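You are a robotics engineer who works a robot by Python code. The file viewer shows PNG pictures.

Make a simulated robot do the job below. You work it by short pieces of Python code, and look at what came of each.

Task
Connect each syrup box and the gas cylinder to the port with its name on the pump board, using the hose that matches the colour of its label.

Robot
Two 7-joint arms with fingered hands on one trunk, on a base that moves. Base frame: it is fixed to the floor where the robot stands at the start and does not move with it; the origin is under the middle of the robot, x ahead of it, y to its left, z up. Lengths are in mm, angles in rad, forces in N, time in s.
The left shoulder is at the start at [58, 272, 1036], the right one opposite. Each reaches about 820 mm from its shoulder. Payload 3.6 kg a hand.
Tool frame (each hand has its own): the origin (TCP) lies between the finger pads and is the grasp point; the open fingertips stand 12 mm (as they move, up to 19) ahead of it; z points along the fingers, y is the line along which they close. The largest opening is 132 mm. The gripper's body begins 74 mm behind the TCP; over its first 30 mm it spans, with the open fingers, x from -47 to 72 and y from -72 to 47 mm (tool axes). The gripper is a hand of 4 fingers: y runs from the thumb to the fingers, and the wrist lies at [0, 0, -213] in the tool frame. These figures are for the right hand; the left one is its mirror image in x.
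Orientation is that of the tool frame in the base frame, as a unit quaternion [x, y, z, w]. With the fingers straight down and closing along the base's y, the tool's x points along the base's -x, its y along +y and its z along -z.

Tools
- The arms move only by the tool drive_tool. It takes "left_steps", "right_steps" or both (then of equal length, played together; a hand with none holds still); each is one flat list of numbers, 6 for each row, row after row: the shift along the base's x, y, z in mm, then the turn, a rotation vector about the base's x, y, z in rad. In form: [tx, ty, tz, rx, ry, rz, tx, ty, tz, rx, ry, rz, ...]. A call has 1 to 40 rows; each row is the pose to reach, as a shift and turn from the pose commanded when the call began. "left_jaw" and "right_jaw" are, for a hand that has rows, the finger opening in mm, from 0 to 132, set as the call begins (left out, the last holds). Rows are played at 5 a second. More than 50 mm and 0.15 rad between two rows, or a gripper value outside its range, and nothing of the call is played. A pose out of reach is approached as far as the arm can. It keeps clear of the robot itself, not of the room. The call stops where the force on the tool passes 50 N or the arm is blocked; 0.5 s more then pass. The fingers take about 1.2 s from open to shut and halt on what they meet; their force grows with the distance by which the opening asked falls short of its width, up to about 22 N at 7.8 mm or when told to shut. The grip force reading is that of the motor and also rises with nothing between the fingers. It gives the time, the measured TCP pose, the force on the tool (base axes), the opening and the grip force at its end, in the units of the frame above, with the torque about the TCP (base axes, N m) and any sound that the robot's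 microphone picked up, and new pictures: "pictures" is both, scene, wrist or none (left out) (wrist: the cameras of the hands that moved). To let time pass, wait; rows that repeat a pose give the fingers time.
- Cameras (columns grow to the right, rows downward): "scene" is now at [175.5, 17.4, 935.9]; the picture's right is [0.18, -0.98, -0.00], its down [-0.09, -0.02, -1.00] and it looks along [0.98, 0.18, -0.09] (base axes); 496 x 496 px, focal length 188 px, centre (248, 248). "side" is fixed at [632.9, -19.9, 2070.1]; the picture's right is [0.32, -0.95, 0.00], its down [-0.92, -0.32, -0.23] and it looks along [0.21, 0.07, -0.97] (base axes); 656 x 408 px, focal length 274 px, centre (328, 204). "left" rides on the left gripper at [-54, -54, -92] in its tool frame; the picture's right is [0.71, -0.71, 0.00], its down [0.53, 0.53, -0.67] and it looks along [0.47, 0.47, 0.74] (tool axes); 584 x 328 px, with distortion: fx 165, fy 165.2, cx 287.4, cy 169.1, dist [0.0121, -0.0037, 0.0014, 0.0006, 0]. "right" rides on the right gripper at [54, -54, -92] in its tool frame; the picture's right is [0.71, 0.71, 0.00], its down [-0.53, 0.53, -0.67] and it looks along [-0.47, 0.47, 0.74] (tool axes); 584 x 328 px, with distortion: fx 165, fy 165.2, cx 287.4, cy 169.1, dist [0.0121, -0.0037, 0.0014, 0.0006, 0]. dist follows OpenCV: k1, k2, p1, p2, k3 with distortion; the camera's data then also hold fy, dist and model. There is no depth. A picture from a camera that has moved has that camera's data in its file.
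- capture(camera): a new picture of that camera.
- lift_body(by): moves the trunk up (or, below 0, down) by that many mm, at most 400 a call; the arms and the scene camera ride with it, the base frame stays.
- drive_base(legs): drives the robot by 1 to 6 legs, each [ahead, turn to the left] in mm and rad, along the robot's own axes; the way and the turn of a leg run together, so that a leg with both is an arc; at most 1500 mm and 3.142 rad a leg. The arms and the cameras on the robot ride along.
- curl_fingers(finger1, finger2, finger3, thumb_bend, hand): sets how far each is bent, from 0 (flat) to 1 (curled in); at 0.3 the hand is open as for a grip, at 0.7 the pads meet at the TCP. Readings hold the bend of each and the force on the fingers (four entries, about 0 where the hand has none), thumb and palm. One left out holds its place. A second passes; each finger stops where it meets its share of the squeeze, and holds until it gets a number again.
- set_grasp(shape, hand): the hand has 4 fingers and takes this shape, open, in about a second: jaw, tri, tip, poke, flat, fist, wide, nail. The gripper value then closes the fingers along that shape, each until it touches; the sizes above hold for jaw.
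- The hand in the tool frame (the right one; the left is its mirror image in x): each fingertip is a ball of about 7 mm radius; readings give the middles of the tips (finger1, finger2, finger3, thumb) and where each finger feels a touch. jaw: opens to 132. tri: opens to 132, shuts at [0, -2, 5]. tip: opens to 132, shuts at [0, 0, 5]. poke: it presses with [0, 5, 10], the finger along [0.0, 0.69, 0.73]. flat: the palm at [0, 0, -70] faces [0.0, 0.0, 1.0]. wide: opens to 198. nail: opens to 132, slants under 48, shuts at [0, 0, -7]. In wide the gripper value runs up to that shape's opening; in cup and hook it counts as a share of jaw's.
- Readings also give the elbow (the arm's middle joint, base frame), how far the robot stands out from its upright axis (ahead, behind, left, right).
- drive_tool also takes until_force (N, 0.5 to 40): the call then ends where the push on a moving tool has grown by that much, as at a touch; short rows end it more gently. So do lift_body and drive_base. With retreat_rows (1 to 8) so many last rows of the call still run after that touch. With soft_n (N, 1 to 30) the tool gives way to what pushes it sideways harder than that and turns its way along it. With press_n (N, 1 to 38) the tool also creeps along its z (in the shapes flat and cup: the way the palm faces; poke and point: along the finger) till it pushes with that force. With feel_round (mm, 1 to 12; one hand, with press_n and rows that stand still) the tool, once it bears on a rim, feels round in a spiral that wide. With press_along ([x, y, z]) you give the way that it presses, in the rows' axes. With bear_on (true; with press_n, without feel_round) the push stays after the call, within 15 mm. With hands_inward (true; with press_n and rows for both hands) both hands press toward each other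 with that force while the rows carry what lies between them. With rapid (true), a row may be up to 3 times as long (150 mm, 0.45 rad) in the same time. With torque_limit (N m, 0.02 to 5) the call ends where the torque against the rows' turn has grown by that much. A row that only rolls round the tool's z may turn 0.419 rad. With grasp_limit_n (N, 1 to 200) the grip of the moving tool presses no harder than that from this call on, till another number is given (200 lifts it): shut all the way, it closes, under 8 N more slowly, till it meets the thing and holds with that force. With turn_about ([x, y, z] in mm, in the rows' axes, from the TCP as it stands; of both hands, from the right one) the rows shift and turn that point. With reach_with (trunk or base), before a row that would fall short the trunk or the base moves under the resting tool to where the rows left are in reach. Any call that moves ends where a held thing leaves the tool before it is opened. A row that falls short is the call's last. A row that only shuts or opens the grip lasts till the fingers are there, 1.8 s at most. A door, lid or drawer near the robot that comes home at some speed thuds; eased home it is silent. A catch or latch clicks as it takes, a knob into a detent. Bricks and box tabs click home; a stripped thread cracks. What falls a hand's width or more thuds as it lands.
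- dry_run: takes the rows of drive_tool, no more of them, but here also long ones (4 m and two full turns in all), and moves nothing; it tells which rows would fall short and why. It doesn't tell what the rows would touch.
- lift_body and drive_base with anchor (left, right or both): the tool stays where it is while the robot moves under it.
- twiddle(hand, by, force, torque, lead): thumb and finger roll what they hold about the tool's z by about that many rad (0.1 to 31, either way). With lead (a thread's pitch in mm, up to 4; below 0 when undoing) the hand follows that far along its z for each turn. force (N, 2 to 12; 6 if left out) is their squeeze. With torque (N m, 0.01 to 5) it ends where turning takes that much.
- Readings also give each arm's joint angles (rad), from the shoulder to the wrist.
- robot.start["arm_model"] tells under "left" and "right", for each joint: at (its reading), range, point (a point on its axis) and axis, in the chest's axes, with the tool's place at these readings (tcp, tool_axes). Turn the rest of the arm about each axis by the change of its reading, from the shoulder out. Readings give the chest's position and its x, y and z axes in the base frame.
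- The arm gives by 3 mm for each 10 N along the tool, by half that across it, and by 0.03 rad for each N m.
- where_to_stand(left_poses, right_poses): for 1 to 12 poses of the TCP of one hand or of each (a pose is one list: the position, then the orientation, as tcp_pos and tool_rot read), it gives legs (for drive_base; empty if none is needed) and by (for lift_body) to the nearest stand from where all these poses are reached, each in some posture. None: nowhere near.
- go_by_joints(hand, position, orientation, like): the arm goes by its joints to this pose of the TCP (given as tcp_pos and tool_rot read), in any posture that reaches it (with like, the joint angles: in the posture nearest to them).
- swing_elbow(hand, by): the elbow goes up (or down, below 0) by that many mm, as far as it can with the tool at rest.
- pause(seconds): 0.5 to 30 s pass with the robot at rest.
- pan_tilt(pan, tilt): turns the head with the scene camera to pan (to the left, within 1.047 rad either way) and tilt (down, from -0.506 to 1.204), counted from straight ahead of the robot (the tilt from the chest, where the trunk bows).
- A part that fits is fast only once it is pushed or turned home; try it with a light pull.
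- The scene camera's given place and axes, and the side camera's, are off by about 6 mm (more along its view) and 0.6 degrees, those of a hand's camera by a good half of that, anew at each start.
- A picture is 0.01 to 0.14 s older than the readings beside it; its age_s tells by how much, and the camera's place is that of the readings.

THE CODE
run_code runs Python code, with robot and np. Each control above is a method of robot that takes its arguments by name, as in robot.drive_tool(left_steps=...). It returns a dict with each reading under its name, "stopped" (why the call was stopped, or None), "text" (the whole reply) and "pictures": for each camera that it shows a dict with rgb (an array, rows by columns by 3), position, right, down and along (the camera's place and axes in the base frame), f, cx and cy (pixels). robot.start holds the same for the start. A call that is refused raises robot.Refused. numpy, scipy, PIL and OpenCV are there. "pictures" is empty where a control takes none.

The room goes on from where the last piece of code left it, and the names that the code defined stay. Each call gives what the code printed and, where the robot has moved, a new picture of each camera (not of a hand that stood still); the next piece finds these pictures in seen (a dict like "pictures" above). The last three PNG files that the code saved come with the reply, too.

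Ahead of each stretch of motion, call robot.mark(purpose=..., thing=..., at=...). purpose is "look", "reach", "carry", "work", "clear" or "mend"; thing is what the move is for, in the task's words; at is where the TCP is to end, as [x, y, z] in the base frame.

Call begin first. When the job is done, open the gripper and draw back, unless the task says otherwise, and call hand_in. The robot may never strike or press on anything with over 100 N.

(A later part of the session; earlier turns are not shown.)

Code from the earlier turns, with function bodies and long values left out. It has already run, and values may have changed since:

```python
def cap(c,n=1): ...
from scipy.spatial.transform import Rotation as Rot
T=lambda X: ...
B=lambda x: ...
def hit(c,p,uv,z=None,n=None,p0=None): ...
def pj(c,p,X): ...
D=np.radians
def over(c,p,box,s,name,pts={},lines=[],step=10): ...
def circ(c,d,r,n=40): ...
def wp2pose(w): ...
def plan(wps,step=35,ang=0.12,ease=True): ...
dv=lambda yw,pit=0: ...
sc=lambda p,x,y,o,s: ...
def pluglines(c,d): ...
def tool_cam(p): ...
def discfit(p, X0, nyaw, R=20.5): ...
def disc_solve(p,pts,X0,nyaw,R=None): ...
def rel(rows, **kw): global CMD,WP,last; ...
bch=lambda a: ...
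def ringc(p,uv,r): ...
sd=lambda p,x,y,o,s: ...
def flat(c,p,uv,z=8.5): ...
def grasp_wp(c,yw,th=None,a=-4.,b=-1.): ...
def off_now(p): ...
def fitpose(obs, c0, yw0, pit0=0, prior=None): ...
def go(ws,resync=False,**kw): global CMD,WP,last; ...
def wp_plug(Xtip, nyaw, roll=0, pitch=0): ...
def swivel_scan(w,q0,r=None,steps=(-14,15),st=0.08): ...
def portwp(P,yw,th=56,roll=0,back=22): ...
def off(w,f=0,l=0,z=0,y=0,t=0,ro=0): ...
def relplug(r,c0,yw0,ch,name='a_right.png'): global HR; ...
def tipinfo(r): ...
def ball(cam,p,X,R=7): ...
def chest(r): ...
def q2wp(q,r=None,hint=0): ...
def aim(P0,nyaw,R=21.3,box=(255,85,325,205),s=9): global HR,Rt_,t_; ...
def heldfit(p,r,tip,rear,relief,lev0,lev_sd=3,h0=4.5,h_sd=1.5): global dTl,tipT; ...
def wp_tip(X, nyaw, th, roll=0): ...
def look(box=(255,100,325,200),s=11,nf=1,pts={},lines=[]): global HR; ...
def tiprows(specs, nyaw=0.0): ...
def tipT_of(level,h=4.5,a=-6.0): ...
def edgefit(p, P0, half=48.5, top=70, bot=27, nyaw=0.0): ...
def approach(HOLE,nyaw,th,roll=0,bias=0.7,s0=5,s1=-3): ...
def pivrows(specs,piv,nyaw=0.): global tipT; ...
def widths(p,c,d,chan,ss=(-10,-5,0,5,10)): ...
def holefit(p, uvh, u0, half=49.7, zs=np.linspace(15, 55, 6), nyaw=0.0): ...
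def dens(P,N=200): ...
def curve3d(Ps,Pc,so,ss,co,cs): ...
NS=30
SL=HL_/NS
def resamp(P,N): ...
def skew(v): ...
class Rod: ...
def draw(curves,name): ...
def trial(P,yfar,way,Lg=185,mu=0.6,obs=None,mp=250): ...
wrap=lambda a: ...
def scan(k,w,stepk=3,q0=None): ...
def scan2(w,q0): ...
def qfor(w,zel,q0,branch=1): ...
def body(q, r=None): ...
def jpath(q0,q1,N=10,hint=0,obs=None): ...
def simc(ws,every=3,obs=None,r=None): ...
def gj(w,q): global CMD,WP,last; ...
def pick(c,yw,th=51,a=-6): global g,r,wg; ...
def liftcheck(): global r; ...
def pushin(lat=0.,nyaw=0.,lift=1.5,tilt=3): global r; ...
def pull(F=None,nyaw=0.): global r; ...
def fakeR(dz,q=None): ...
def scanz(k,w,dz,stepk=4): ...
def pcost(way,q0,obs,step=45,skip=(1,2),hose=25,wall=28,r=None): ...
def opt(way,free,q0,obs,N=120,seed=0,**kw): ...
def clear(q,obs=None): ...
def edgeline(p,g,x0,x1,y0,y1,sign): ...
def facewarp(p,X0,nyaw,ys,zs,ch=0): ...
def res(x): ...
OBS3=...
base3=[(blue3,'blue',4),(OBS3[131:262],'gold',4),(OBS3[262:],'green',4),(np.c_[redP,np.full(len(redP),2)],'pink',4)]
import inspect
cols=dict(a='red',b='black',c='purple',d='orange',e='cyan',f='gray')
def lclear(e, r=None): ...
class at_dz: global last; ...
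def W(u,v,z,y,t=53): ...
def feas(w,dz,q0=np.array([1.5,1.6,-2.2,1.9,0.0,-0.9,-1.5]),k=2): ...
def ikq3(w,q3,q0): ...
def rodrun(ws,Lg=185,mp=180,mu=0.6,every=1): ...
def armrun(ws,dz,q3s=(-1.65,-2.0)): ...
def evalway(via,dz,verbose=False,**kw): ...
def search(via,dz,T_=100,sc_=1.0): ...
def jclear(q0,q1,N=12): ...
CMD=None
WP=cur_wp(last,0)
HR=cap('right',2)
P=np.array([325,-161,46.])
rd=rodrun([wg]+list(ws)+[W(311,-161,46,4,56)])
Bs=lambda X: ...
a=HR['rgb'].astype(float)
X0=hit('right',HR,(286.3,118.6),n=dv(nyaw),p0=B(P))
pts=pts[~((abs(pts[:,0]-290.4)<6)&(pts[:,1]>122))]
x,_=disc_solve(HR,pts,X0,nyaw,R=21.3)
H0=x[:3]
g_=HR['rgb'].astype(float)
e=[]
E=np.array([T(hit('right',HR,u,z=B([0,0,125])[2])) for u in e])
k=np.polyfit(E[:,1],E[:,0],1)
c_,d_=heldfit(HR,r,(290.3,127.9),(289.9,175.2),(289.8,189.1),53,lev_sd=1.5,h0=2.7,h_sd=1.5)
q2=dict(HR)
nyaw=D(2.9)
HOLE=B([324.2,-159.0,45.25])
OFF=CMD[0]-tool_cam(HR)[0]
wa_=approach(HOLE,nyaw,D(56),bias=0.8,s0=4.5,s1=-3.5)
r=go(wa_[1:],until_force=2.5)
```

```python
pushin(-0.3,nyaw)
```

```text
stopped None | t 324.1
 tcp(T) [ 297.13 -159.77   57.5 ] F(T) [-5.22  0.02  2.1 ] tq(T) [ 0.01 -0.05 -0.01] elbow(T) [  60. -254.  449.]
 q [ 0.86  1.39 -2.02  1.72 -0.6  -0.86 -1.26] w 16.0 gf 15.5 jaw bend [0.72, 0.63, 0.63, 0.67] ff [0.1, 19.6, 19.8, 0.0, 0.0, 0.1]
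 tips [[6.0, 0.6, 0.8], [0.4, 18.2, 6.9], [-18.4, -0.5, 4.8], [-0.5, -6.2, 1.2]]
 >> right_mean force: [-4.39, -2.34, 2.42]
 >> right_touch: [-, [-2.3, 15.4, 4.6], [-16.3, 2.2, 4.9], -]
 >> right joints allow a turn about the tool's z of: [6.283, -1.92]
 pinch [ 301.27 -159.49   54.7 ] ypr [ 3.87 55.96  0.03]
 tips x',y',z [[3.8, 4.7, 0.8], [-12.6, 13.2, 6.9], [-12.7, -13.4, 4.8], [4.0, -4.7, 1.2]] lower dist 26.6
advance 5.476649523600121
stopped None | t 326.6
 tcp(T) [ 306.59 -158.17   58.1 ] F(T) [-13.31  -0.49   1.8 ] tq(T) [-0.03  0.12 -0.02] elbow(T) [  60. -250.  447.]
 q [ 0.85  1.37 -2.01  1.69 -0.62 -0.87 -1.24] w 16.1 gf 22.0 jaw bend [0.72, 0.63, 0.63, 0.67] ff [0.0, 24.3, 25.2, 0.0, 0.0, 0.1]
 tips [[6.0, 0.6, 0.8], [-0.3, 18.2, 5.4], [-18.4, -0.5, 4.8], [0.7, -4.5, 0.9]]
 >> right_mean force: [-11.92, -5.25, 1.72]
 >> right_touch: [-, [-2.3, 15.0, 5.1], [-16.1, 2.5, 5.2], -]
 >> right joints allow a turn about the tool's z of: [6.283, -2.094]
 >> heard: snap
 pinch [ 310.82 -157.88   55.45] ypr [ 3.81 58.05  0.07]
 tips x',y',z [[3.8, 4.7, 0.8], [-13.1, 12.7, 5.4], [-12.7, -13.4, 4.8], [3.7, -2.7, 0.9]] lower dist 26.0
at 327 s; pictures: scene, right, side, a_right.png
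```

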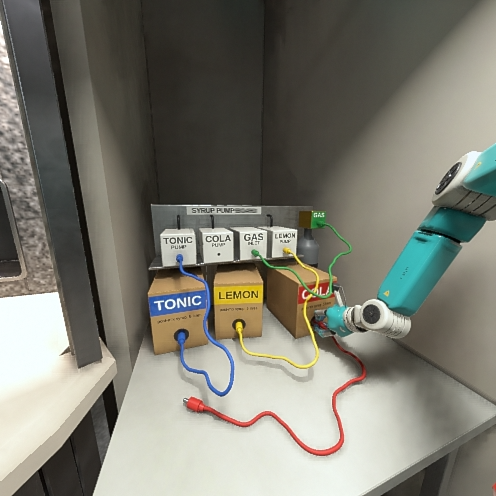

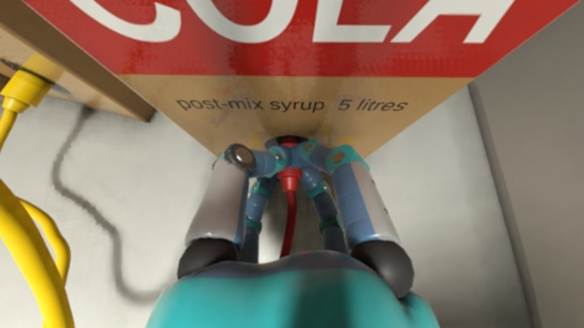

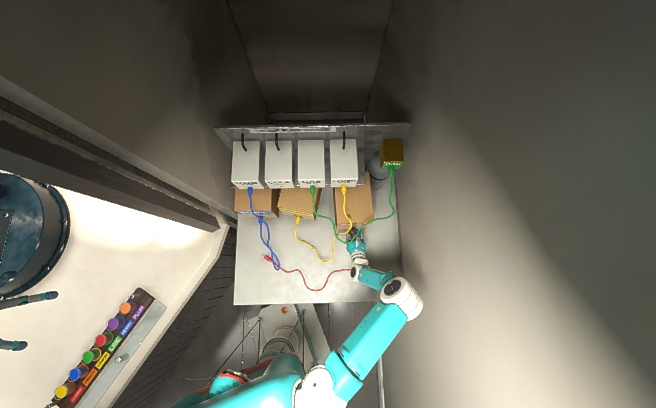

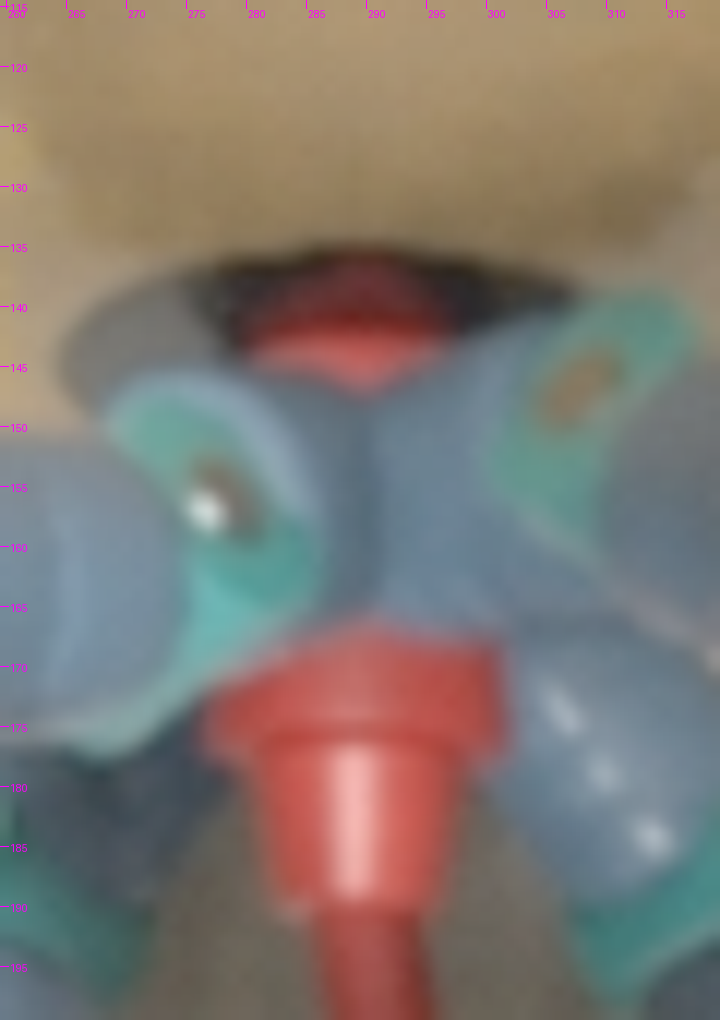

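```python
pull(nyaw=nyaw); tipinfo(r); look(box=(260,115,320,200),s=10)
```

```text
stopped None | t 327.9
 tcp(T) [ 304.59 -158.38   58.1 ] F(T) [-0.3  -1.38  2.  ] tq(T) [-0.06  0.01 -0.06] elbow(T) [  63. -254.  443.]
 q [ 0.84  1.37 -2.    1.69 -0.63 -0.9  -1.24] w 15.8 gf 21.7 jaw bend [0.72, 0.63, 0.63, 0.67] ff [0.0, 25.5, 25.3, 0.0, 0.0, 0.0]
 tips [[6.0, 0.6, 0.8], [-0.3, 18.2, 5.4], [-17.4, -1.1, 5.8], [0.7, -4.5, 0.9]]
 >> right_touch: [-, [-2.0, 14.3, 4.3], [-16.7, 2.4, 5.1], -]
 >> right joints allow a turn about the tool's z of: [6.283, -1.92]
 pinch [ 308.85 -158.1    55.51] ypr [ 3.73 58.79  0.06]
 tips x',y',z [[3.8, 4.7, 0.8], [-13.1, 12.7, 5.4], [-11.5, -13.1, 5.8], [3.7, -2.7, 0.9]] lower dist 25.8
at 328 s; pictures: scene, side, a_right.png
```

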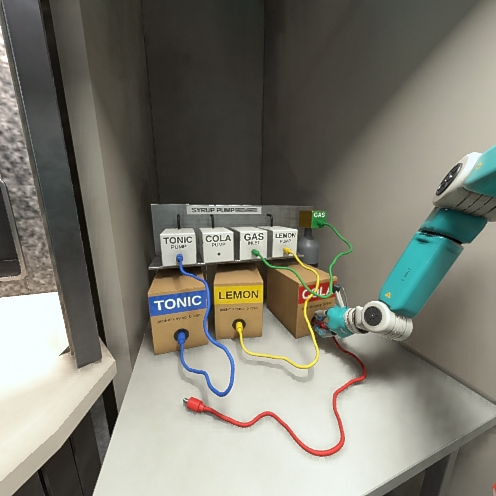

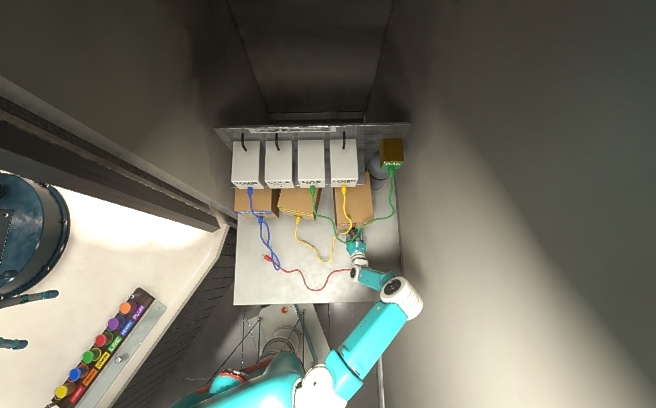

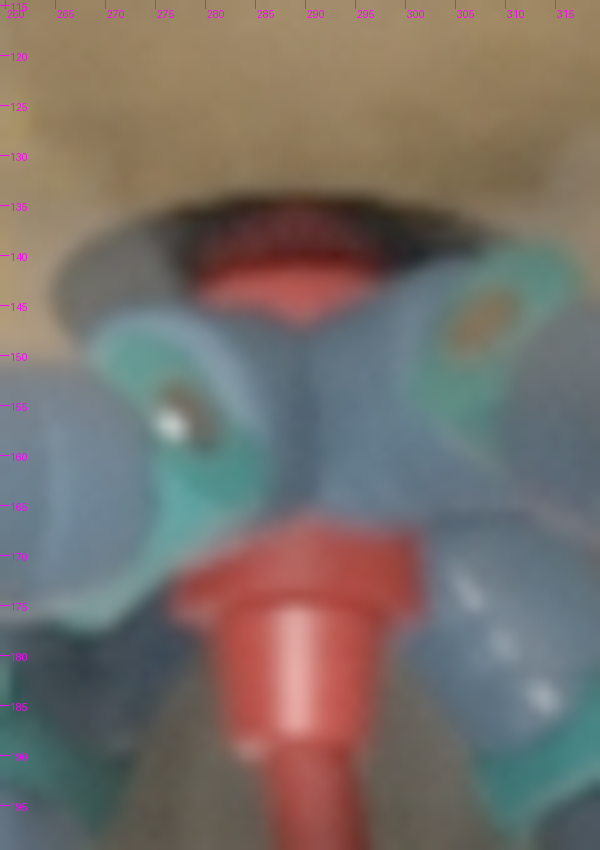

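```python
f_=np.array([np.cos(nyaw),np.sin(nyaw),0])
r=rel([-f_*3.8*k+[0,0,-0.14*3.8*k] for k in (0.5,1,1)]); tipinfo(r); look(box=(260,115,320,200),s=10)
```

```text
stopped None | t 329.0
 tcp(T) [ 304.14 -158.43   58.  ] F(T) [ 5.68 -0.51 -0.1 ] tq(T) [-0.01 -0.05 -0.04] elbow(T) [  62. -255.  441.]
 q [ 0.83  1.37 -2.    1.7  -0.63 -0.91 -1.24] w 15.8 gf 21.9 jaw bend [0.72, 0.63, 0.63, 0.67] ff [0.0, 25.7, 26.1, 0.0, 0.0, 0.0]
 tips [[6.0, 0.6, 0.8], [-0.3, 18.2, 5.4], [-17.4, -1.1, 5.8], [0.7, -4.5, 0.9]]
 >> right_touch: [-, [-1.4, 14.9, 5.4], [-15.5, 1.3, 5.5], -]
 >> right joints allow a turn about the tool's z of: [6.283, -1.92]
 pinch [ 308.42 -158.15   55.42] ypr [ 3.73 58.99  0.1 ]
 tips x',y',z [[3.8, 4.7, 0.8], [-13.1, 12.7, 5.4], [-11.5, -13.1, 5.8], [3.7, -2.7, 0.9]] lower dist 25.8
at 329 s; pictures: scene, side, a_right.png
```

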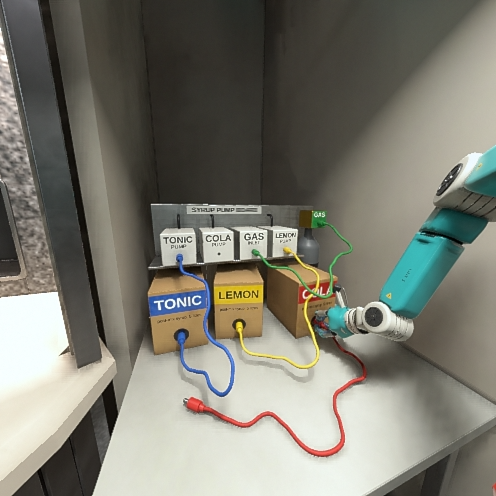

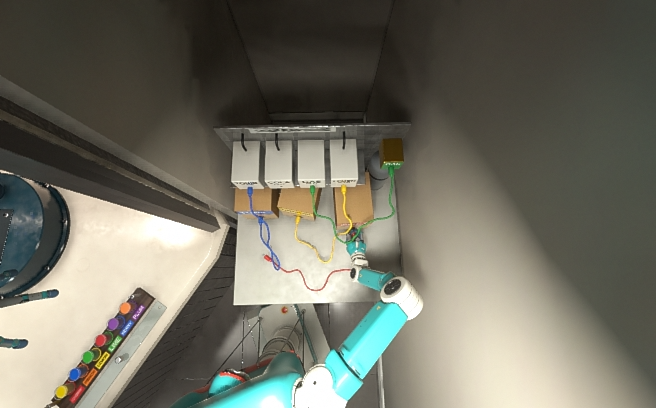

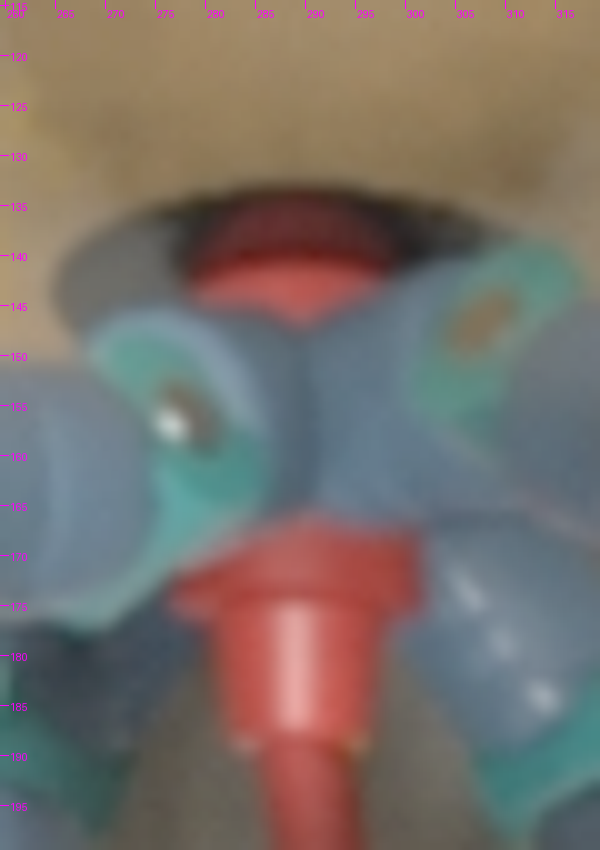

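```python
S=cap('side',2); Sn=cap('scene',2)
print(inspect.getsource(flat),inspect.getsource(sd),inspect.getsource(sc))
over('side',S,(255,235,365,305),12,'s.png',{},[],5)
over('scene',Sn,(170,320,380,470),6,'c.png',{},[],10)
```

```text
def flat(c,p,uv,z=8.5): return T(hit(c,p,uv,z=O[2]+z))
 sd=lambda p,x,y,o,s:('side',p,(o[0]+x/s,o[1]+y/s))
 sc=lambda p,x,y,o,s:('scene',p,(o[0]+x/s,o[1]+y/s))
at 329 s; pictures: s.png, c.png
```

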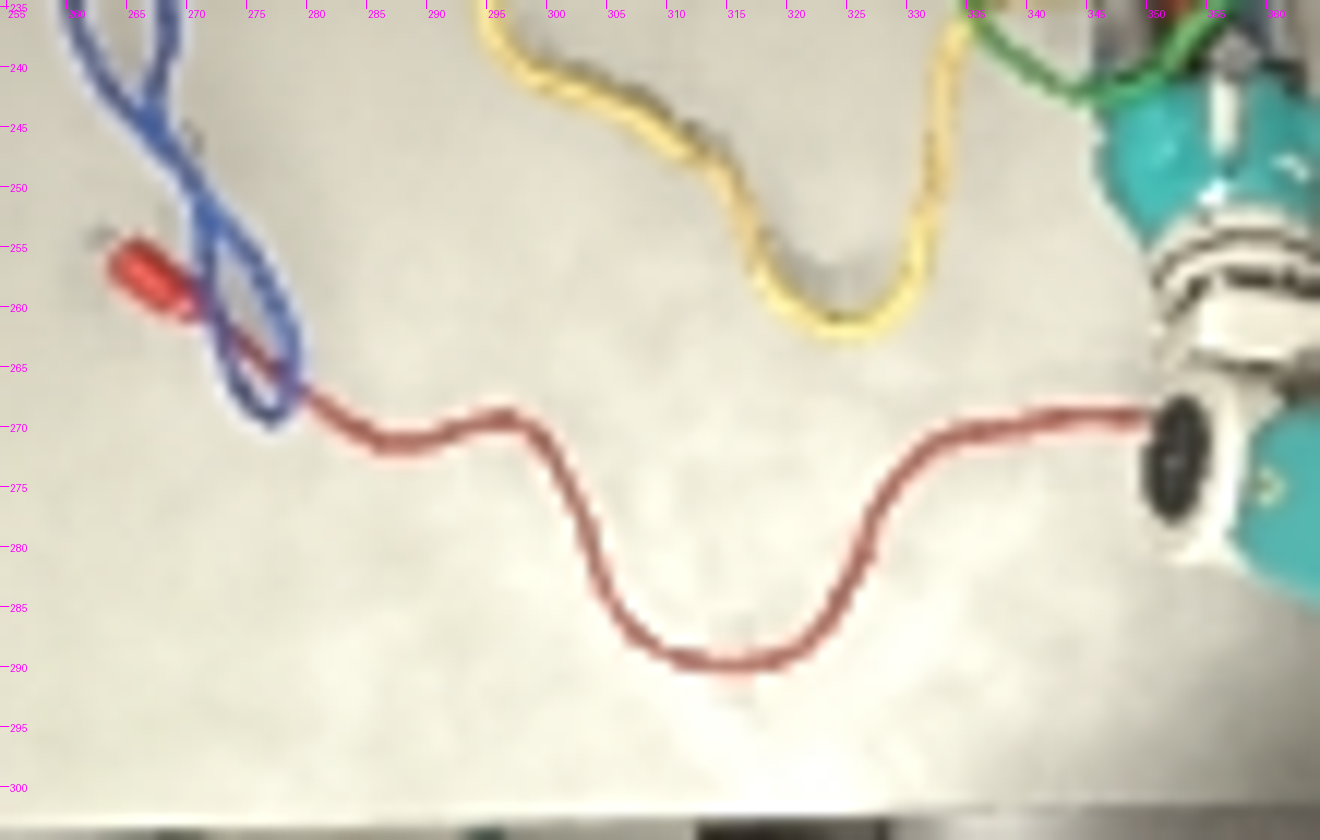

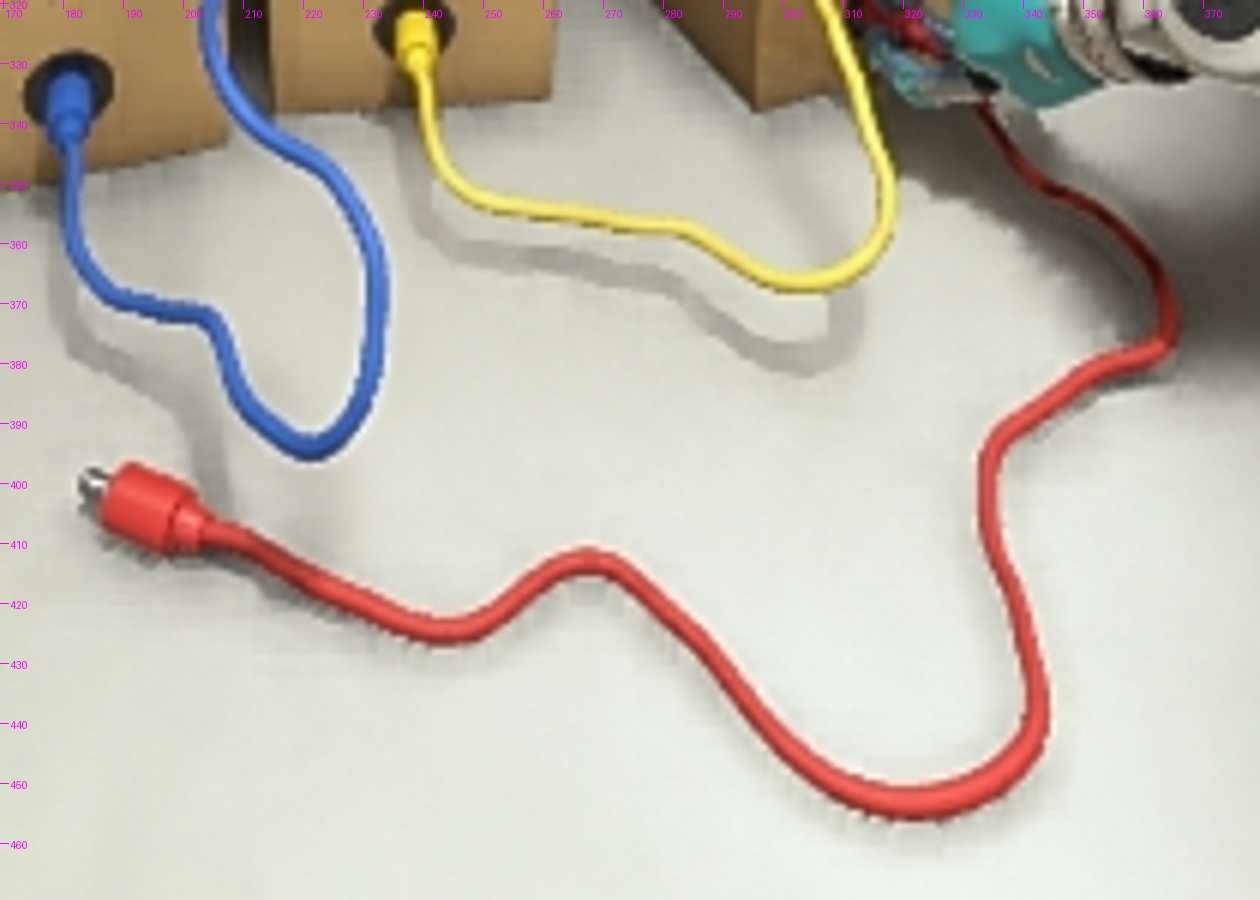

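```python
o=(255,235)
sp=[(98,238),(150,277),(200,310),(250,352),(300,393),(350,430),(400,445),(450,433),(500,419),(540,440),(575,505),(600,580),(640,640),(730,665),(810,645),(855,575),(885,495),(940,440),(1030,425),(1130,415)]
HP=np.array([flat(*sd(S,x,y,o,12),z=(8 if i<3 else 2)) for i,(x,y) in enumerate(sp)]); print(HP.round().astype(int).tolist())
o2=(170,320)
cp_=[(85,487),(147,510),(205,532),(300,575),(380,613),(445,632),(520,598),(587,561),(690,635),(800,762),(915,803),(1035,720),(990,500),(1000,440),(1100,370),(1165,340)]
print(np.array([flat(*sc(Sn,x,y,o2,6),z=(8 if i<3 else 2)) for i,(x,y) in enumerate(cp_)]).round().astype(int).tolist())
print(rd.track[-1].round().astype(int).tolist())
print(NS,SL)
```

```text
[[214, 247, 8], [199, 227, 8], [186, 208, 8], [171, 190, 2], [155, 171, 2], [141, 152, 2], [135, 133, 2], [139, 115, 2], [144, 96, 2], [136, 81, 2], [112, 68, 2], [85, 59, 2], [63, 44, 2], [53, 11, 2], [60, -19, 2], [84, -36, 2], [113, -48, 2], [132, -69, 2], [137, -103, 2], [140, -141, 2]]
[[214, 249, 8], [199, 229, 8], [186, 211, 8], [167, 182, 2], [148, 159, 2], [137, 141, 2], [138, 115, 2], [142, 90, 2], [112, 68, 2], [74, 54, 2], [56, 29, 2], [61, -18, 2], [117, -53, 2], [134, -73, 2], [145, -132, 2], [148, -169, 2]]
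[[288, -163, 47], [267, -163, 46], [246, -158, 44], [225, -155, 41], [206, -163, 38], [187, -173, 34], [167, -177, 30], [148, -168, 25], [139, -150, 20], [138, -129, 17], [138, -108, 14], [133, -87, 11], [126, -68, 8], [111, -53, 6], [91, -45, 4], [72, -37, 3], [56, -22, 2], [48, -3, 1], [48, 19, 1], [55, 38, 1], [71, 52, 1], [91, 60, 1], [111, 66, 1], [131, 75, 1], [140, 94, 1], [137, 115, 1], [135, 136, 1], [145, 155, 2], [158, 171, 3], [172, 188, 4], [185, 204, 5], [198, 223, 6]]
30 21.733333333333334
at 329 s; pictures: none, as the robot has not moved
```

```python
import textwrap,copy
src=textwrap.dedent(inspect.getsource(Rod.step))
src=src.replace("        g=g+np.einsum('nij,ni->j',J,F)","""        if getattr(s,'grab',None) is not None:
            i_,X_,R_,kr=s.grab; F[i_]+=500*(X[i_]-X_); C[i_]+=500*np.eye(3); er=Rot.from_matrix(s.R[i_]@R_.T).as_rotvec(); A=np.hstack([np.tile(np.eye(3),(1,i_+1)),np.zeros((3,3*(M-1-i_)))]); g=g+kr*A.T@er; H+=kr*A.T@A
        g=g+np.einsum('nij,ni->j',J,F)""")
ns={}; exec(src,globals(),ns); Rod.step=ns['step']
rd0=copy.deepcopy(rd); print(rd0.k)
def drawout(i,du,dv_,dyaw,dz=0,kr=1e4,N=8):
    s=copy.deepcopy(rd0); X0=s.X[i].copy(); R0=s.R[i].copy()
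    for f in np.linspace(0,1,N+1)[1:]:
        s.grab=(i,X0+[du*f,dv_*f,dz*np.sin(np.pi*f)],Rot.from_rotvec([0,0,D(dyaw)*f]).as_matrix()@R0,kr); s.step(s.p0,s.R0)
    e1=s.end(); s.grab=None
    for k in range(3): s.step(s.p0,s.R0)
    e=s.end(); d=R0[:,0]; print(i,X0.round(),round(np.degrees(np.arctan2(d[1],d[0]))),(du,dv_,dyaw),'held',e1[[0,1,3]],'free',e[[0,1,3]],'clear',lclear(e),'hose umin',s.X[:,0].min().round()); return s
print([(i,x.round().tolist()) for i,x in enumerate(rd0.X)][19:])
for v_ in (120,150,180,210,240): print(v_,[min(lclear([u_,v_,0,y_])) for u_,y_ in((140,50),(120,55),(100,60),(80,65),(120,75),(100,80))])
out=[]
for a_ in [(21,-70,-60,0),(21,-70,-30,20),(21,-60,0,35),(24,-90,-50,0),(24,-90,-10,0),(24,-70,-80,0)]:
    out.append(drawout(*a_))
draw(base3[:3]+[(np.vstack([s.p0,s.X]),c_,2) for s,c_ in zip([rd0]+out,['pink']+list(cols.values()))],'m.png')
```

```text
[203932.71 291332.44 291332.44]
[(19, [71.0, 52.0, 1.0]), (20, [91.0, 60.0, 1.0]), (21, [111.0, 66.0, 1.0]), (22, [131.0, 75.0, 1.0]), (23, [140.0, 94.0, 1.0]), (24, [137.0, 115.0, 1.0]), (25, [135.0, 136.0, 1.0]), (26, [145.0, 155.0, 2.0]), (27, [158.0, 171.0, 3.0]), (28, [172.0, 188.0, 4.0]), (29, [185.0, 204.0, 5.0]), (30, [198.0, 223.0, 6.0])]
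120 [27, 38, 51, 64, 36, 47]
150 [5, 18, 34, 49, 14, 27]
180 [-8, 9, 25, 42, 1, 16]
210 [-4, 11, 27, 43, -5, 10]
240 [6, 19, 32, 45, -6, 6]
21 [111.  66.   1.] 17 (-70, -60, 0) held [102. 176.  64.] free [102. 177.  63.] clear [30, 22] hose umin -6.0
21 [111.  66.   1.] 17 (-70, -30, 20) held [ 96. 208.  64.] free [ 96. 208.  66.] clear [30, 26] hose umin 2.0
21 [111.  66.   1.] 17 (-60, 0, 35) held [ 98. 240.  66.] free [ 98. 240.  71.] clear [23, 19] hose umin 18.0
24 [137. 115.   1.] 99 (-90, -50, 0) held [ 79. 186.  69.] free [ 79. 186.  69.] clear [45, 41] hose umin -6.0
24 [137. 115.   1.] 99 (-90, -10, 0) held [ 68. 227.  74.] free [ 68. 227.  77.] clear [44, 41] hose umin 7.0
24 [137. 115.   1.] 99 (-70, -80, 0) held [110. 153.  66.] free [110. 154.  63.] clear [29, 23] hose umin -5.0
at 329 s; pictures: m.png
```

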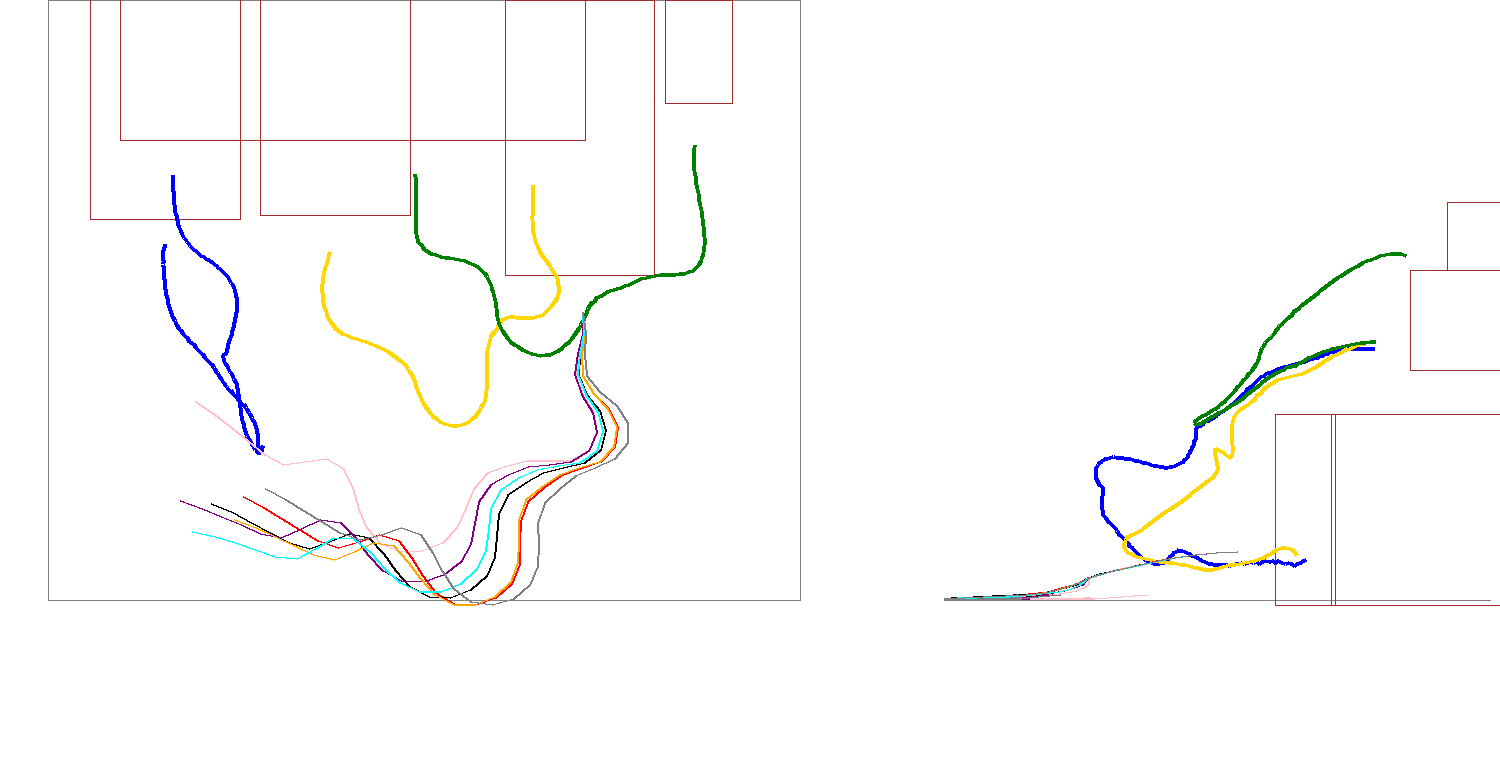

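```python
for a_ in [(24,-80,-20,0),(25,-80,-20,0),(24,-80,-35,0)]: s_=drawout(*a_,kr=1e2)
YS=D(75)
wS=grasp_wp([138,116],YS,D(54),a=0,b=-1); wS_hi=off(wS,-4,0,26); print(wS)
w1=off(WP,-48,-6,-4); 
way=[WP,off(WP,-11,0,0),w1,np.r_[190,-160,78,D(12),D(55),0],np.r_[118,-50,85,D(42),D(54),0],np.r_[122,70,66,D(70),D(54),0],wS_hi]
ws=plan(way[1:],step=40,ang=0.12); o=simc(ws,1,OBS3)
wE=wS+[-88,-22,0,0,0,0]; cL=np.array([82,205,8.]); hovL=off(grasp_wp(cL,D(72),D(51),a=-7,b=-3.5),-9,0,30)
for nm,w in dict(wS=wS,wE=wE,hovL=hovL,gL=grasp_wp(cL,D(72),D(51),a=-6,b=-3.5)).items():
    for q3 in(-1.7,-2.1):
        q,e,el=ikq3(w,q3,o[-1][0]); print(nm,q,'%.2f'%e,el.round(),clear(q,OBS3))
```

```text
24 [137. 115.   1.] 99 (-80, -20, 0) held [ 84. 216.  71.] free [ 84. 217.  73.] clear [34, 32] hose umin 8.0
25 [135. 136.   1.] 96 (-80, -20, 0) held [ 85. 220.  74.] free [ 85. 221.  76.] clear [29, 27] hose umin 14.0
24 [137. 115.   1.] 99 (-80, -35, 0) held [ 89. 201.  69.] free [ 89. 201.  70.] clear [34, 30] hose umin 3.0
[140.24 124.35  18.89   1.31   0.94   0.  ]
0 [ 283. -164.   53.] [ 0.79  1.39 -2.01  1.75 -0.67 -0.97 -1.23] err0.000 el [  55. -260.  439.] {'hose': 6, 'box': 16, 'wall': 55, 'table': 47}
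1 [ 245. -167.   54.] [ 0.75  1.43 -2.04  1.85 -0.72 -1.05 -1.24] err0.000 el [  44. -270.  443.] {'hose': 33, 'box': 54, 'wall': 45, 'table': 49}
2 [ 210. -164.   70.] [ 0.75  1.52 -2.08  1.98 -0.8  -1.03 -1.27] err0.000 el [  29. -284.  465.] {'hose': 54, 'box': 89, 'wall': 32, 'table': 68}
3 [ 178. -155.   79.] [ 0.74  1.58 -2.12  2.05 -0.94 -1.   -1.29] err0.000 el [  16. -293.  479.] {'hose': 60, 'box': 121, 'wall': 24, 'table': 79}
4 [ 154. -135.   82.] [ 0.73  1.6  -2.14  2.09 -1.05 -0.99 -1.32] err0.000 el [  13. -296.  481.] {'hose': 53, 'box': 145, 'wall': 22, 'table': 82}
5 [ 136. -109.   84.] [ 0.73  1.59 -2.16  2.13 -1.13 -0.97 -1.38] err0.000 el [  13. -295.  479.] {'hose': 44, 'box': 163, 'wall': 22, 'table': 84}
6 [124. -80.  85.] [ 0.75  1.57 -2.17  2.16 -1.18 -0.93 -1.43] err0.000 el [  17. -292.  477.] {'hose': 38, 'box': 175, 'wall': 24, 'table': 85}
7 [118. -53.  85.] [ 0.78  1.55 -2.17  2.17 -1.22 -0.87 -1.47] err0.000 el [  24. -288.  474.] {'hose': 35, 'box': 181, 'wall': 28, 'table': 86}
8 [118. -27.  84.] [ 0.82  1.53 -2.16  2.15 -1.27 -0.79 -1.49] err0.000 el [  32. -282.  472.] {'hose': 34, 'box': 182, 'wall': 34, 'table': 85}
9 [119.  -3.  81.] [ 0.86  1.49 -2.16  2.13 -1.32 -0.71 -1.48] err0.000 el [  43. -274.  468.] {'hose': 35, 'box': 184, 'wall': 42, 'table': 82}
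10 [120.  24.  76.] [ 0.9   1.44 -2.14  2.09 -1.37 -0.63 -1.47] err0.000 el [  55. -263.  461.] {'hose': 37, 'box': 188, 'wall': 52, 'table': 77}
11 [121.  56.  69.] [ 0.94  1.36 -2.13  2.05 -1.41 -0.55 -1.45] err0.000 el [  72. -245.  451.] {'hose': 45, 'box': 188, 'wall': 69, 'table': 70}
12 [128.  93.  58.] [ 0.97  1.26 -2.1   1.98 -1.4  -0.5  -1.44] err0.000 el [  90. -222.  436.] {'hose': 47, 'box': 189, 'wall': 92, 'table': 59}
13 [136. 112.  49.] [ 0.98  1.19 -2.08  1.92 -1.4  -0.47 -1.42] err0.000 el [ 100. -206.  425.] {'hose': 31, 'box': 188, 'wall': 108, 'table': 50}
14 [139. 120.  45.] [ 0.98  1.16 -2.08  1.9  -1.4  -0.46 -1.4 ] err0.000 el [ 104. -199.  421.] {'hose': 23, 'box': 183, 'wall': 115, 'table': 46}
wS [ 0.68  1.16 -1.7   1.81 -1.54 -0.27 -1.41] 0.00 [  68. -224.  374.] {'hose': 29, 'box': 186, 'wall': 94, 'table': 20}
wS [ 0.96  1.08 -2.1   1.8  -1.44 -0.5  -1.35] 0.00 [ 108. -183.  401.] {'hose': 29, 'box': 181, 'wall': 130, 'table': 20}
wE [ 0.49  1.22 -1.7   2.01 -1.3  -0.39 -1.83] 0.00 [  32. -255.  366.] {'hose': 97, 'box': 259, 'wall': 63, 'table': 20}
wE [ 0.8   1.15 -2.1   2.   -1.3  -0.61 -1.7 ] 0.00 [  80. -215.  385.] {'hose': 97, 'box': 245, 'wall': 98, 'table': 20}
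hovL [ 0.71  1.03 -1.7   2.08 -0.47 -0.52 -2.44] 0.00 [  80. -192.  351.] {'hose': 35, 'box': 235, 'wall': 125, 'table': 51}
hovL [ 1.03  0.94 -2.1   2.07 -0.7  -0.69 -2.  ] 0.00 [ 127. -138.  391.] {'hose': 35, 'box': 220, 'wall': 176, 'table': 51}
gL [ 0.68  0.95 -1.7   1.95 -0.54 -0.49 -2.38] 0.00 [  78. -177.  330.] {'hose': 39, 'box': 228, 'wall': 140, 'table': 21}
gL [ 0.99  0.86 -2.1   1.95 -0.75 -0.68 -1.93] 0.00 [ 125. -121.  369.] {'hose': 39, 'box': 210, 'wall': 193, 'table': 21}
at 329 s; pictures: none, as the robot has not moved
```

```python
YS=D(72); wS=grasp_wp([139,116],YS,D(54),a=0,b=-1); wS_hi=off(wS,-4,0,24)
way=[off(WP,-11,0,0),w1,np.r_[185,-155,68,D(5),D(54),0],np.r_[115,-50,62,D(24),D(53),0],np.r_[112,60,56,D(58),D(54),0],wS_hi]
ws=plan(way,step=40,ang=0.12); o=simc(ws,1,OBS3)
RED=dens(rd0.track[-1],200); 
for w in ws[:9]:
    p,R=wp2pose(w); tips=[T(p+R.apply(t_)) for t_ in ([0,26,5],[-26,0,5],[0,55,-35],[-55,0,-35])]
    print(w[:3].round(),[round(np.linalg.norm(RED-t_,axis=1).min()-11) for t_ in tips])
```

```text
0 [ 283. -163.   53.] [ 0.8   1.39 -2.01  1.75 -0.67 -0.97 -1.23] err0.000 el [  55. -260.  439.] {'hose': 5, 'box': 16, 'wall': 55, 'table': 47}
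1 [ 247. -167.   53.] [ 0.75  1.42 -2.04  1.84 -0.71 -1.05 -1.24] err0.000 el [  45. -269.  441.] {'hose': 31, 'box': 52, 'wall': 46, 'table': 47}
2 [ 211. -162.   63.] [ 0.75  1.48 -2.07  1.98 -0.7  -1.08 -1.3 ] err0.000 el [  35. -279.  455.] {'hose': 50, 'box': 88, 'wall': 37, 'table': 61}
3 [ 176. -151.   68.] [ 0.73  1.51 -2.09  2.09 -0.72 -1.13 -1.35] err0.000 el [  28. -284.  460.] {'hose': 51, 'box': 123, 'wall': 32, 'table': 69}
4 [ 150. -124.   67.] [ 0.71  1.48 -2.11  2.15 -0.77 -1.18 -1.41] err0.000 el [  29. -282.  451.] {'hose': 45, 'box': 149, 'wall': 34, 'table': 68}
5 [130. -93.  65.] [ 0.7   1.43 -2.13  2.19 -0.82 -1.21 -1.48] err0.000 el [  34. -277.  439.] {'hose': 36, 'box': 169, 'wall': 38, 'table': 67}
6 [117. -60.  63.] [ 0.71  1.39 -2.14  2.21 -0.86 -1.2  -1.56] err0.000 el [  41. -270.  429.] {'hose': 32, 'box': 183, 'wall': 45, 'table': 65}
7 [114. -34.  61.] [ 0.74  1.36 -2.15  2.21 -0.89 -1.15 -1.61] err0.000 el [  48. -263.  426.] {'hose': 31, 'box': 190, 'wall': 51, 'table': 63}
8 [113. -12.  60.] [ 0.77  1.35 -2.16  2.19 -0.94 -1.08 -1.63] err0.000 el [  54. -258.  426.] {'hose': 34, 'box': 194, 'wall': 57, 'table': 62}
9 [113.   6.  59.] [ 0.81  1.33 -2.17  2.17 -0.99 -1.   -1.65] err0.000 el [  60. -253.  427.] {'hose': 38, 'box': 198, 'wall': 62, 'table': 61}
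10 [112.  25.  59.] [ 0.84  1.32 -2.18  2.15 -1.04 -0.92 -1.65] err0.000 el [  66. -247.  428.] {'hose': 42, 'box': 202, 'wall': 67, 'table': 60}
11 [112.  45.  57.] [ 0.88  1.29 -2.18  2.12 -1.09 -0.83 -1.64] err0.000 el [  74. -239.  429.] {'hose': 48, 'box': 208, 'wall': 75, 'table': 58}
12 [113.  68.  55.] [ 0.92  1.26 -2.18  2.08 -1.13 -0.74 -1.63] err0.000 el [  84. -227.  428.] {'hose': 56, 'box': 210, 'wall': 86, 'table': 56}
13 [125.  96.  49.] [ 0.97  1.2  -2.16  2.   -1.19 -0.63 -1.57] err0.000 el [  97. -210.  425.] {'hose': 49, 'box': 200, 'wall': 104, 'table': 50}
14 [136. 113.  45.] [ 1.    1.16 -2.14  1.94 -1.25 -0.56 -1.5 ] err0.000 el [ 105. -197.  422.] {'hose': 31, 'box': 194, 'wall': 117, 'table': 46}
15 [140. 120.  43.] [ 1.01  1.14 -2.13  1.91 -1.29 -0.53 -1.47] err0.000 el [ 108. -191.  421.] {'hose': 24, 'box': 189, 'wall': 122, 'table': 44}
[ 283. -163.   53.] [10, 9, 39, 16]
[ 247. -167.   53.] [18, -2, 26, 24]
[ 211. -162.   63.] [7, 10, 26, 28]
[ 176. -151.   68.] [13, 32, 38, 38]
[ 150. -124.   67.] [21, 26, 45, 55]
[130. -93.  65.] [26, 32, 53, 52]
[117. -60.  63.] [31, 32, 60, 45]
[114. -34.  61.] [29, 37, 55, 42]
[113. -12.  60.] [33, 47, 45, 41]
at 329 s; pictures: none, as the robot has not moved
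```

```python
w1=off(WP,-48,-1,-3)
robot.mark(purpose='clear',thing='red hose plug in the COLA box',at=[float(x) for x in wp2pose(w1)[0]])
r=rel([[0,0,0],[-3,0,0],[-11,0,0]],right_jaw=40,grasp_limit_n=16); tipinfo(r)
assert max(r['right_finger forces'])<2
robot.mark(purpose='reach',thing='red hose, to draw its loose plug out from behind the blue hose',at=[float(x) for x in wp2pose(wS)[0]])
way=[WP,w1,np.r_[185,-155,70,D(5),D(54),0],np.r_[115,-50,62,D(24),D(53),0],np.r_[112,60,56,D(58),D(54),0],wS_hi]
r=go(plan(way,step=40,ang=0.12))
look(box=(230,90,350,230),s=7,lines=[Bs(HP[2:13])])
```

```text
stopped None | t 331.7
 tcp(T) [ 290.66 -158.53   55.7 ] F(T) [-0.62 -0.52 -0.1 ] tq(T) [-0.03  0.01  0.02] elbow(T) [  60. -256.  438.]
 q [ 0.81  1.38 -2.    1.73 -0.64 -0.95 -1.25] w 38.5 gf 0.1 jaw bend [0.58, 0.58, 0.58, 0.58] ff [0.1, 0.0, 0.0, 0.0, 0.0, 0.1]
 tips [[26.2, 0.6, 5.0], [0.4, 27.8, 6.0], [-26.3, -0.4, 5.2], [-0.4, -27.3, 6.5]]
 >> right joints allow a turn about the tool's z of: [6.283, -1.92]
 pinch [ 294.93 -158.25   53.12] ypr [ 3.73 58.99  0.1 ]
 tips x',y',z [[18.1, 19.0, 5.0], [-19.4, 19.9, 6.0], [-18.3, -18.9, 5.2], [19.0, -19.6, 6.5]] lower dist 38.8
stopped None | t 335.6
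 tcp(T) [139.7  114.46  46.7 ] F(T) [-0.03 -0.09 -1.4 ] tq(T) [0.02 0.   0.01] elbow(T) [ 107. -196.  424.]
 q [ 1.    1.16 -2.11  1.92 -1.29 -0.51 -1.48] w 38.5 gf 0.0 jaw bend [0.58, 0.58, 0.58, 0.58] ff [0.0, 0.1, 0.0, 0.1, 0.0, 0.0]
 tips [[26.2, 0.6, 5.0], [0.4, 27.8, 6.0], [-26.3, -0.4, 5.2], [-0.4, -27.3, 6.5]]
 >> right joints allow a turn about the tool's z of: [6.283, -1.571]
 pinch [140.93 118.31  43.75] ypr deg [72.15 53.91  0.14]
at 336 s; pictures: scene, right, side, a_right.png
```

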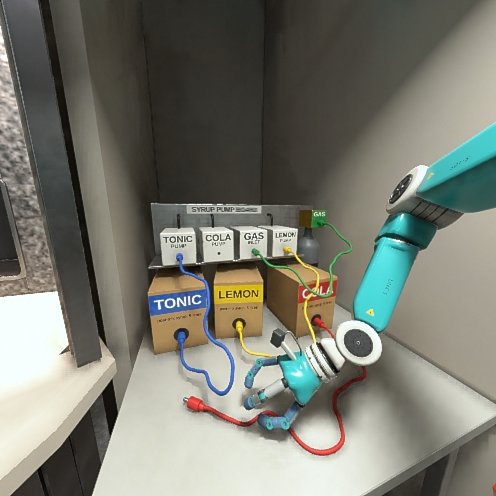

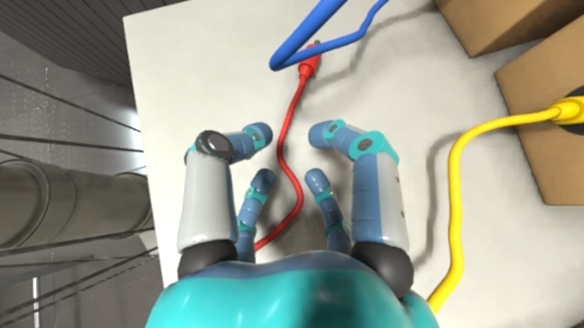

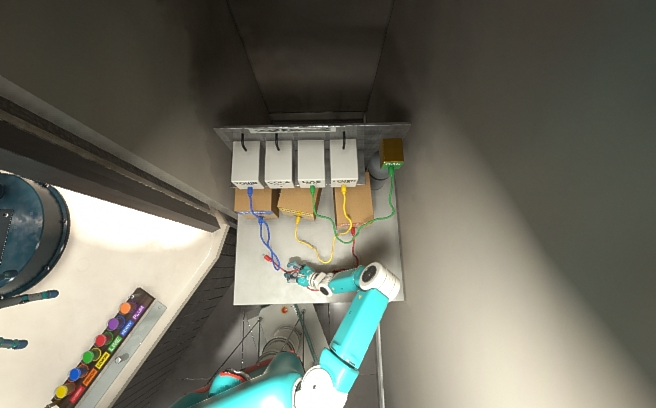

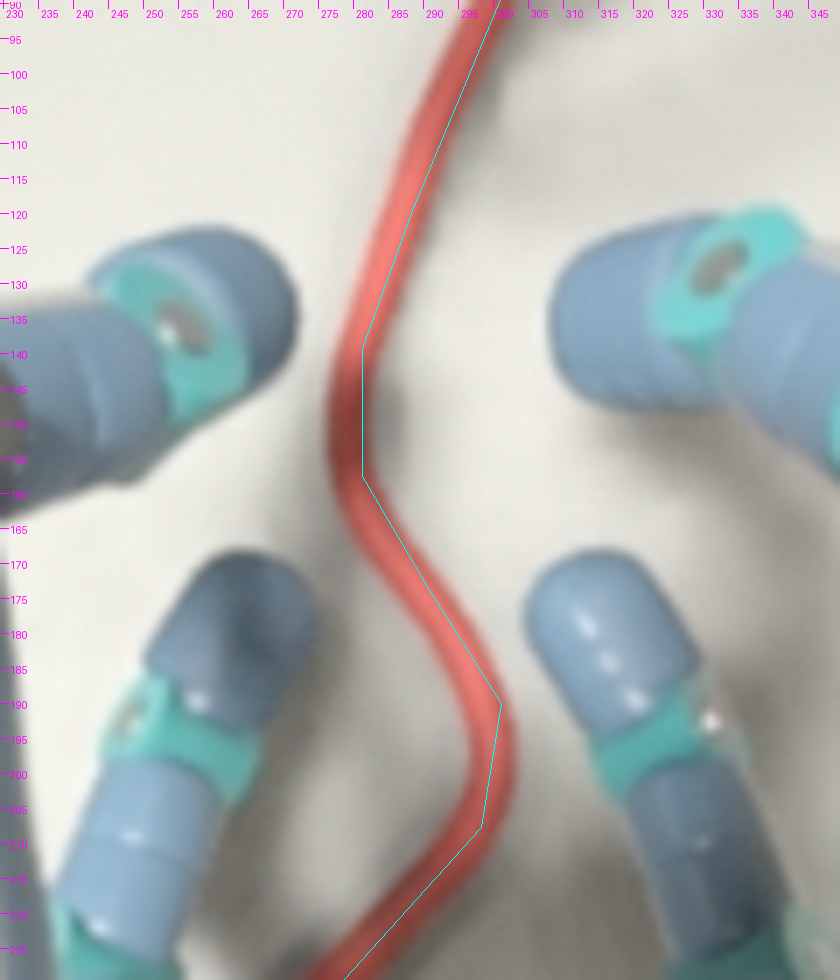

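```python
g=wS+[-1,0,0,0,0,0]
r=go([off(g,-2,0,17),off(g,0,0,10)])
r=go([off(g,0,0,z) for z in (7,5,3.5,2,1,0,-1,-2,-3,-4)],until_force=2.5)
assert r['stopped']
w0=g.copy(); w0[2]=WP[2]+1.3
wE=w0+[-88,-24,0,0,0,0]
robot.mark(purpose='work',thing='red hose, drawn out from behind the blue hose',at=[float(x) for x in wp2pose(wE)[0]])
ws=list(plan([w0,wE],step=13))
r=go(ws)
look(box=(180,20,400,260),s=4)
```

```text
stopped None | t 336.4
 tcp(T) [139.89 120.15  32.8 ] F(T) [0.09 0.82 0.  ] tq(T) [ 0.01 -0.   -0.02] elbow(T) [ 107. -186.  410.]
 q [ 0.99  1.11 -2.12  1.88 -1.3  -0.53 -1.45] w 38.5 gf 0.0 jaw bend [0.58, 0.58, 0.58, 0.58] ff [0.0, 0.0, 0.0, 0.0, 0.1, 0.0]
 tips [[26.2, 0.6, 5.0], [0.4, 27.8, 6.0], [-26.3, -0.4, 5.2], [-0.4, -27.3, 6.5]]
 >> right joints allow a turn about the tool's z of: [6.283, -1.745]
 pinch [141.14 124.    29.86] ypr deg [72.01 53.96  0.1 ]
stopped stopped in row 9 (right hand): the force on the tool changed by as much as was asked; the commanded pose now lies on the row's line, as far along as the tool got | t 338.6
 tcp(T) [139.81 120.5   22.5 ] F(T) [0.57 0.11 2.1 ] tq(T) [-0.02  0.02 -0.01] elbow(T) [ 110. -180.  402.]
 q [ 0.97  1.09 -2.12  1.84 -1.32 -0.54 -1.44] w 38.6 gf 0.2 jaw bend [0.58, 0.59, 0.59, 0.58] ff [0.1, 1.3, 1.2, 0.1, 0.1, 0.0]
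 tips [[26.2, 0.6, 5.0], [0.1, 25.9, 4.7], [-25.6, 0.4, 4.8], [-0.4, -27.3, 6.5]]
 >> right_touch: [-, [-3.6, 31.6, 8.7], [-30.9, 3.9, 8.7], -]
 >> right joints allow a turn about the tool's z of: [6.283, -1.745]
 >> stopped in row 9 (right hand): the force on the tool changed by as much as was asked; the commanded pose now lies on the row's line, as far along as the tool got
 pinch [141.05 124.35  19.56] ypr deg [72.01 53.96  0.1 ]
stopped None | t 341.0
 tcp(T) [51.45 95.24 23.7 ] F(T) [0.4  0.49 1.4 ] tq(T) [ 0.01 -0.03  0.  ] elbow(T) [  85. -208.  389.]
 q [ 0.85  1.13 -2.19  2.04 -1.23 -0.71 -1.72] w 38.5 gf 0.1 jaw bend [0.58, 0.58, 0.58, 0.58] ff [0.0, 0.0, 0.0, 0.1, 0.1, 0.0]
 tips [[26.2, 0.6, 5.0], [0.7, 27.2, 5.9], [-26.9, 0.4, 6.2], [-0.4, -27.3, 6.5]]
 >> right joints allow a turn about the tool's z of: [6.283, -1.396]
 pinch [52.68 99.08 20.75] ypr deg [72.15 53.91  0.14]
at 341 s; pictures: scene, right, side, a_right.png
```

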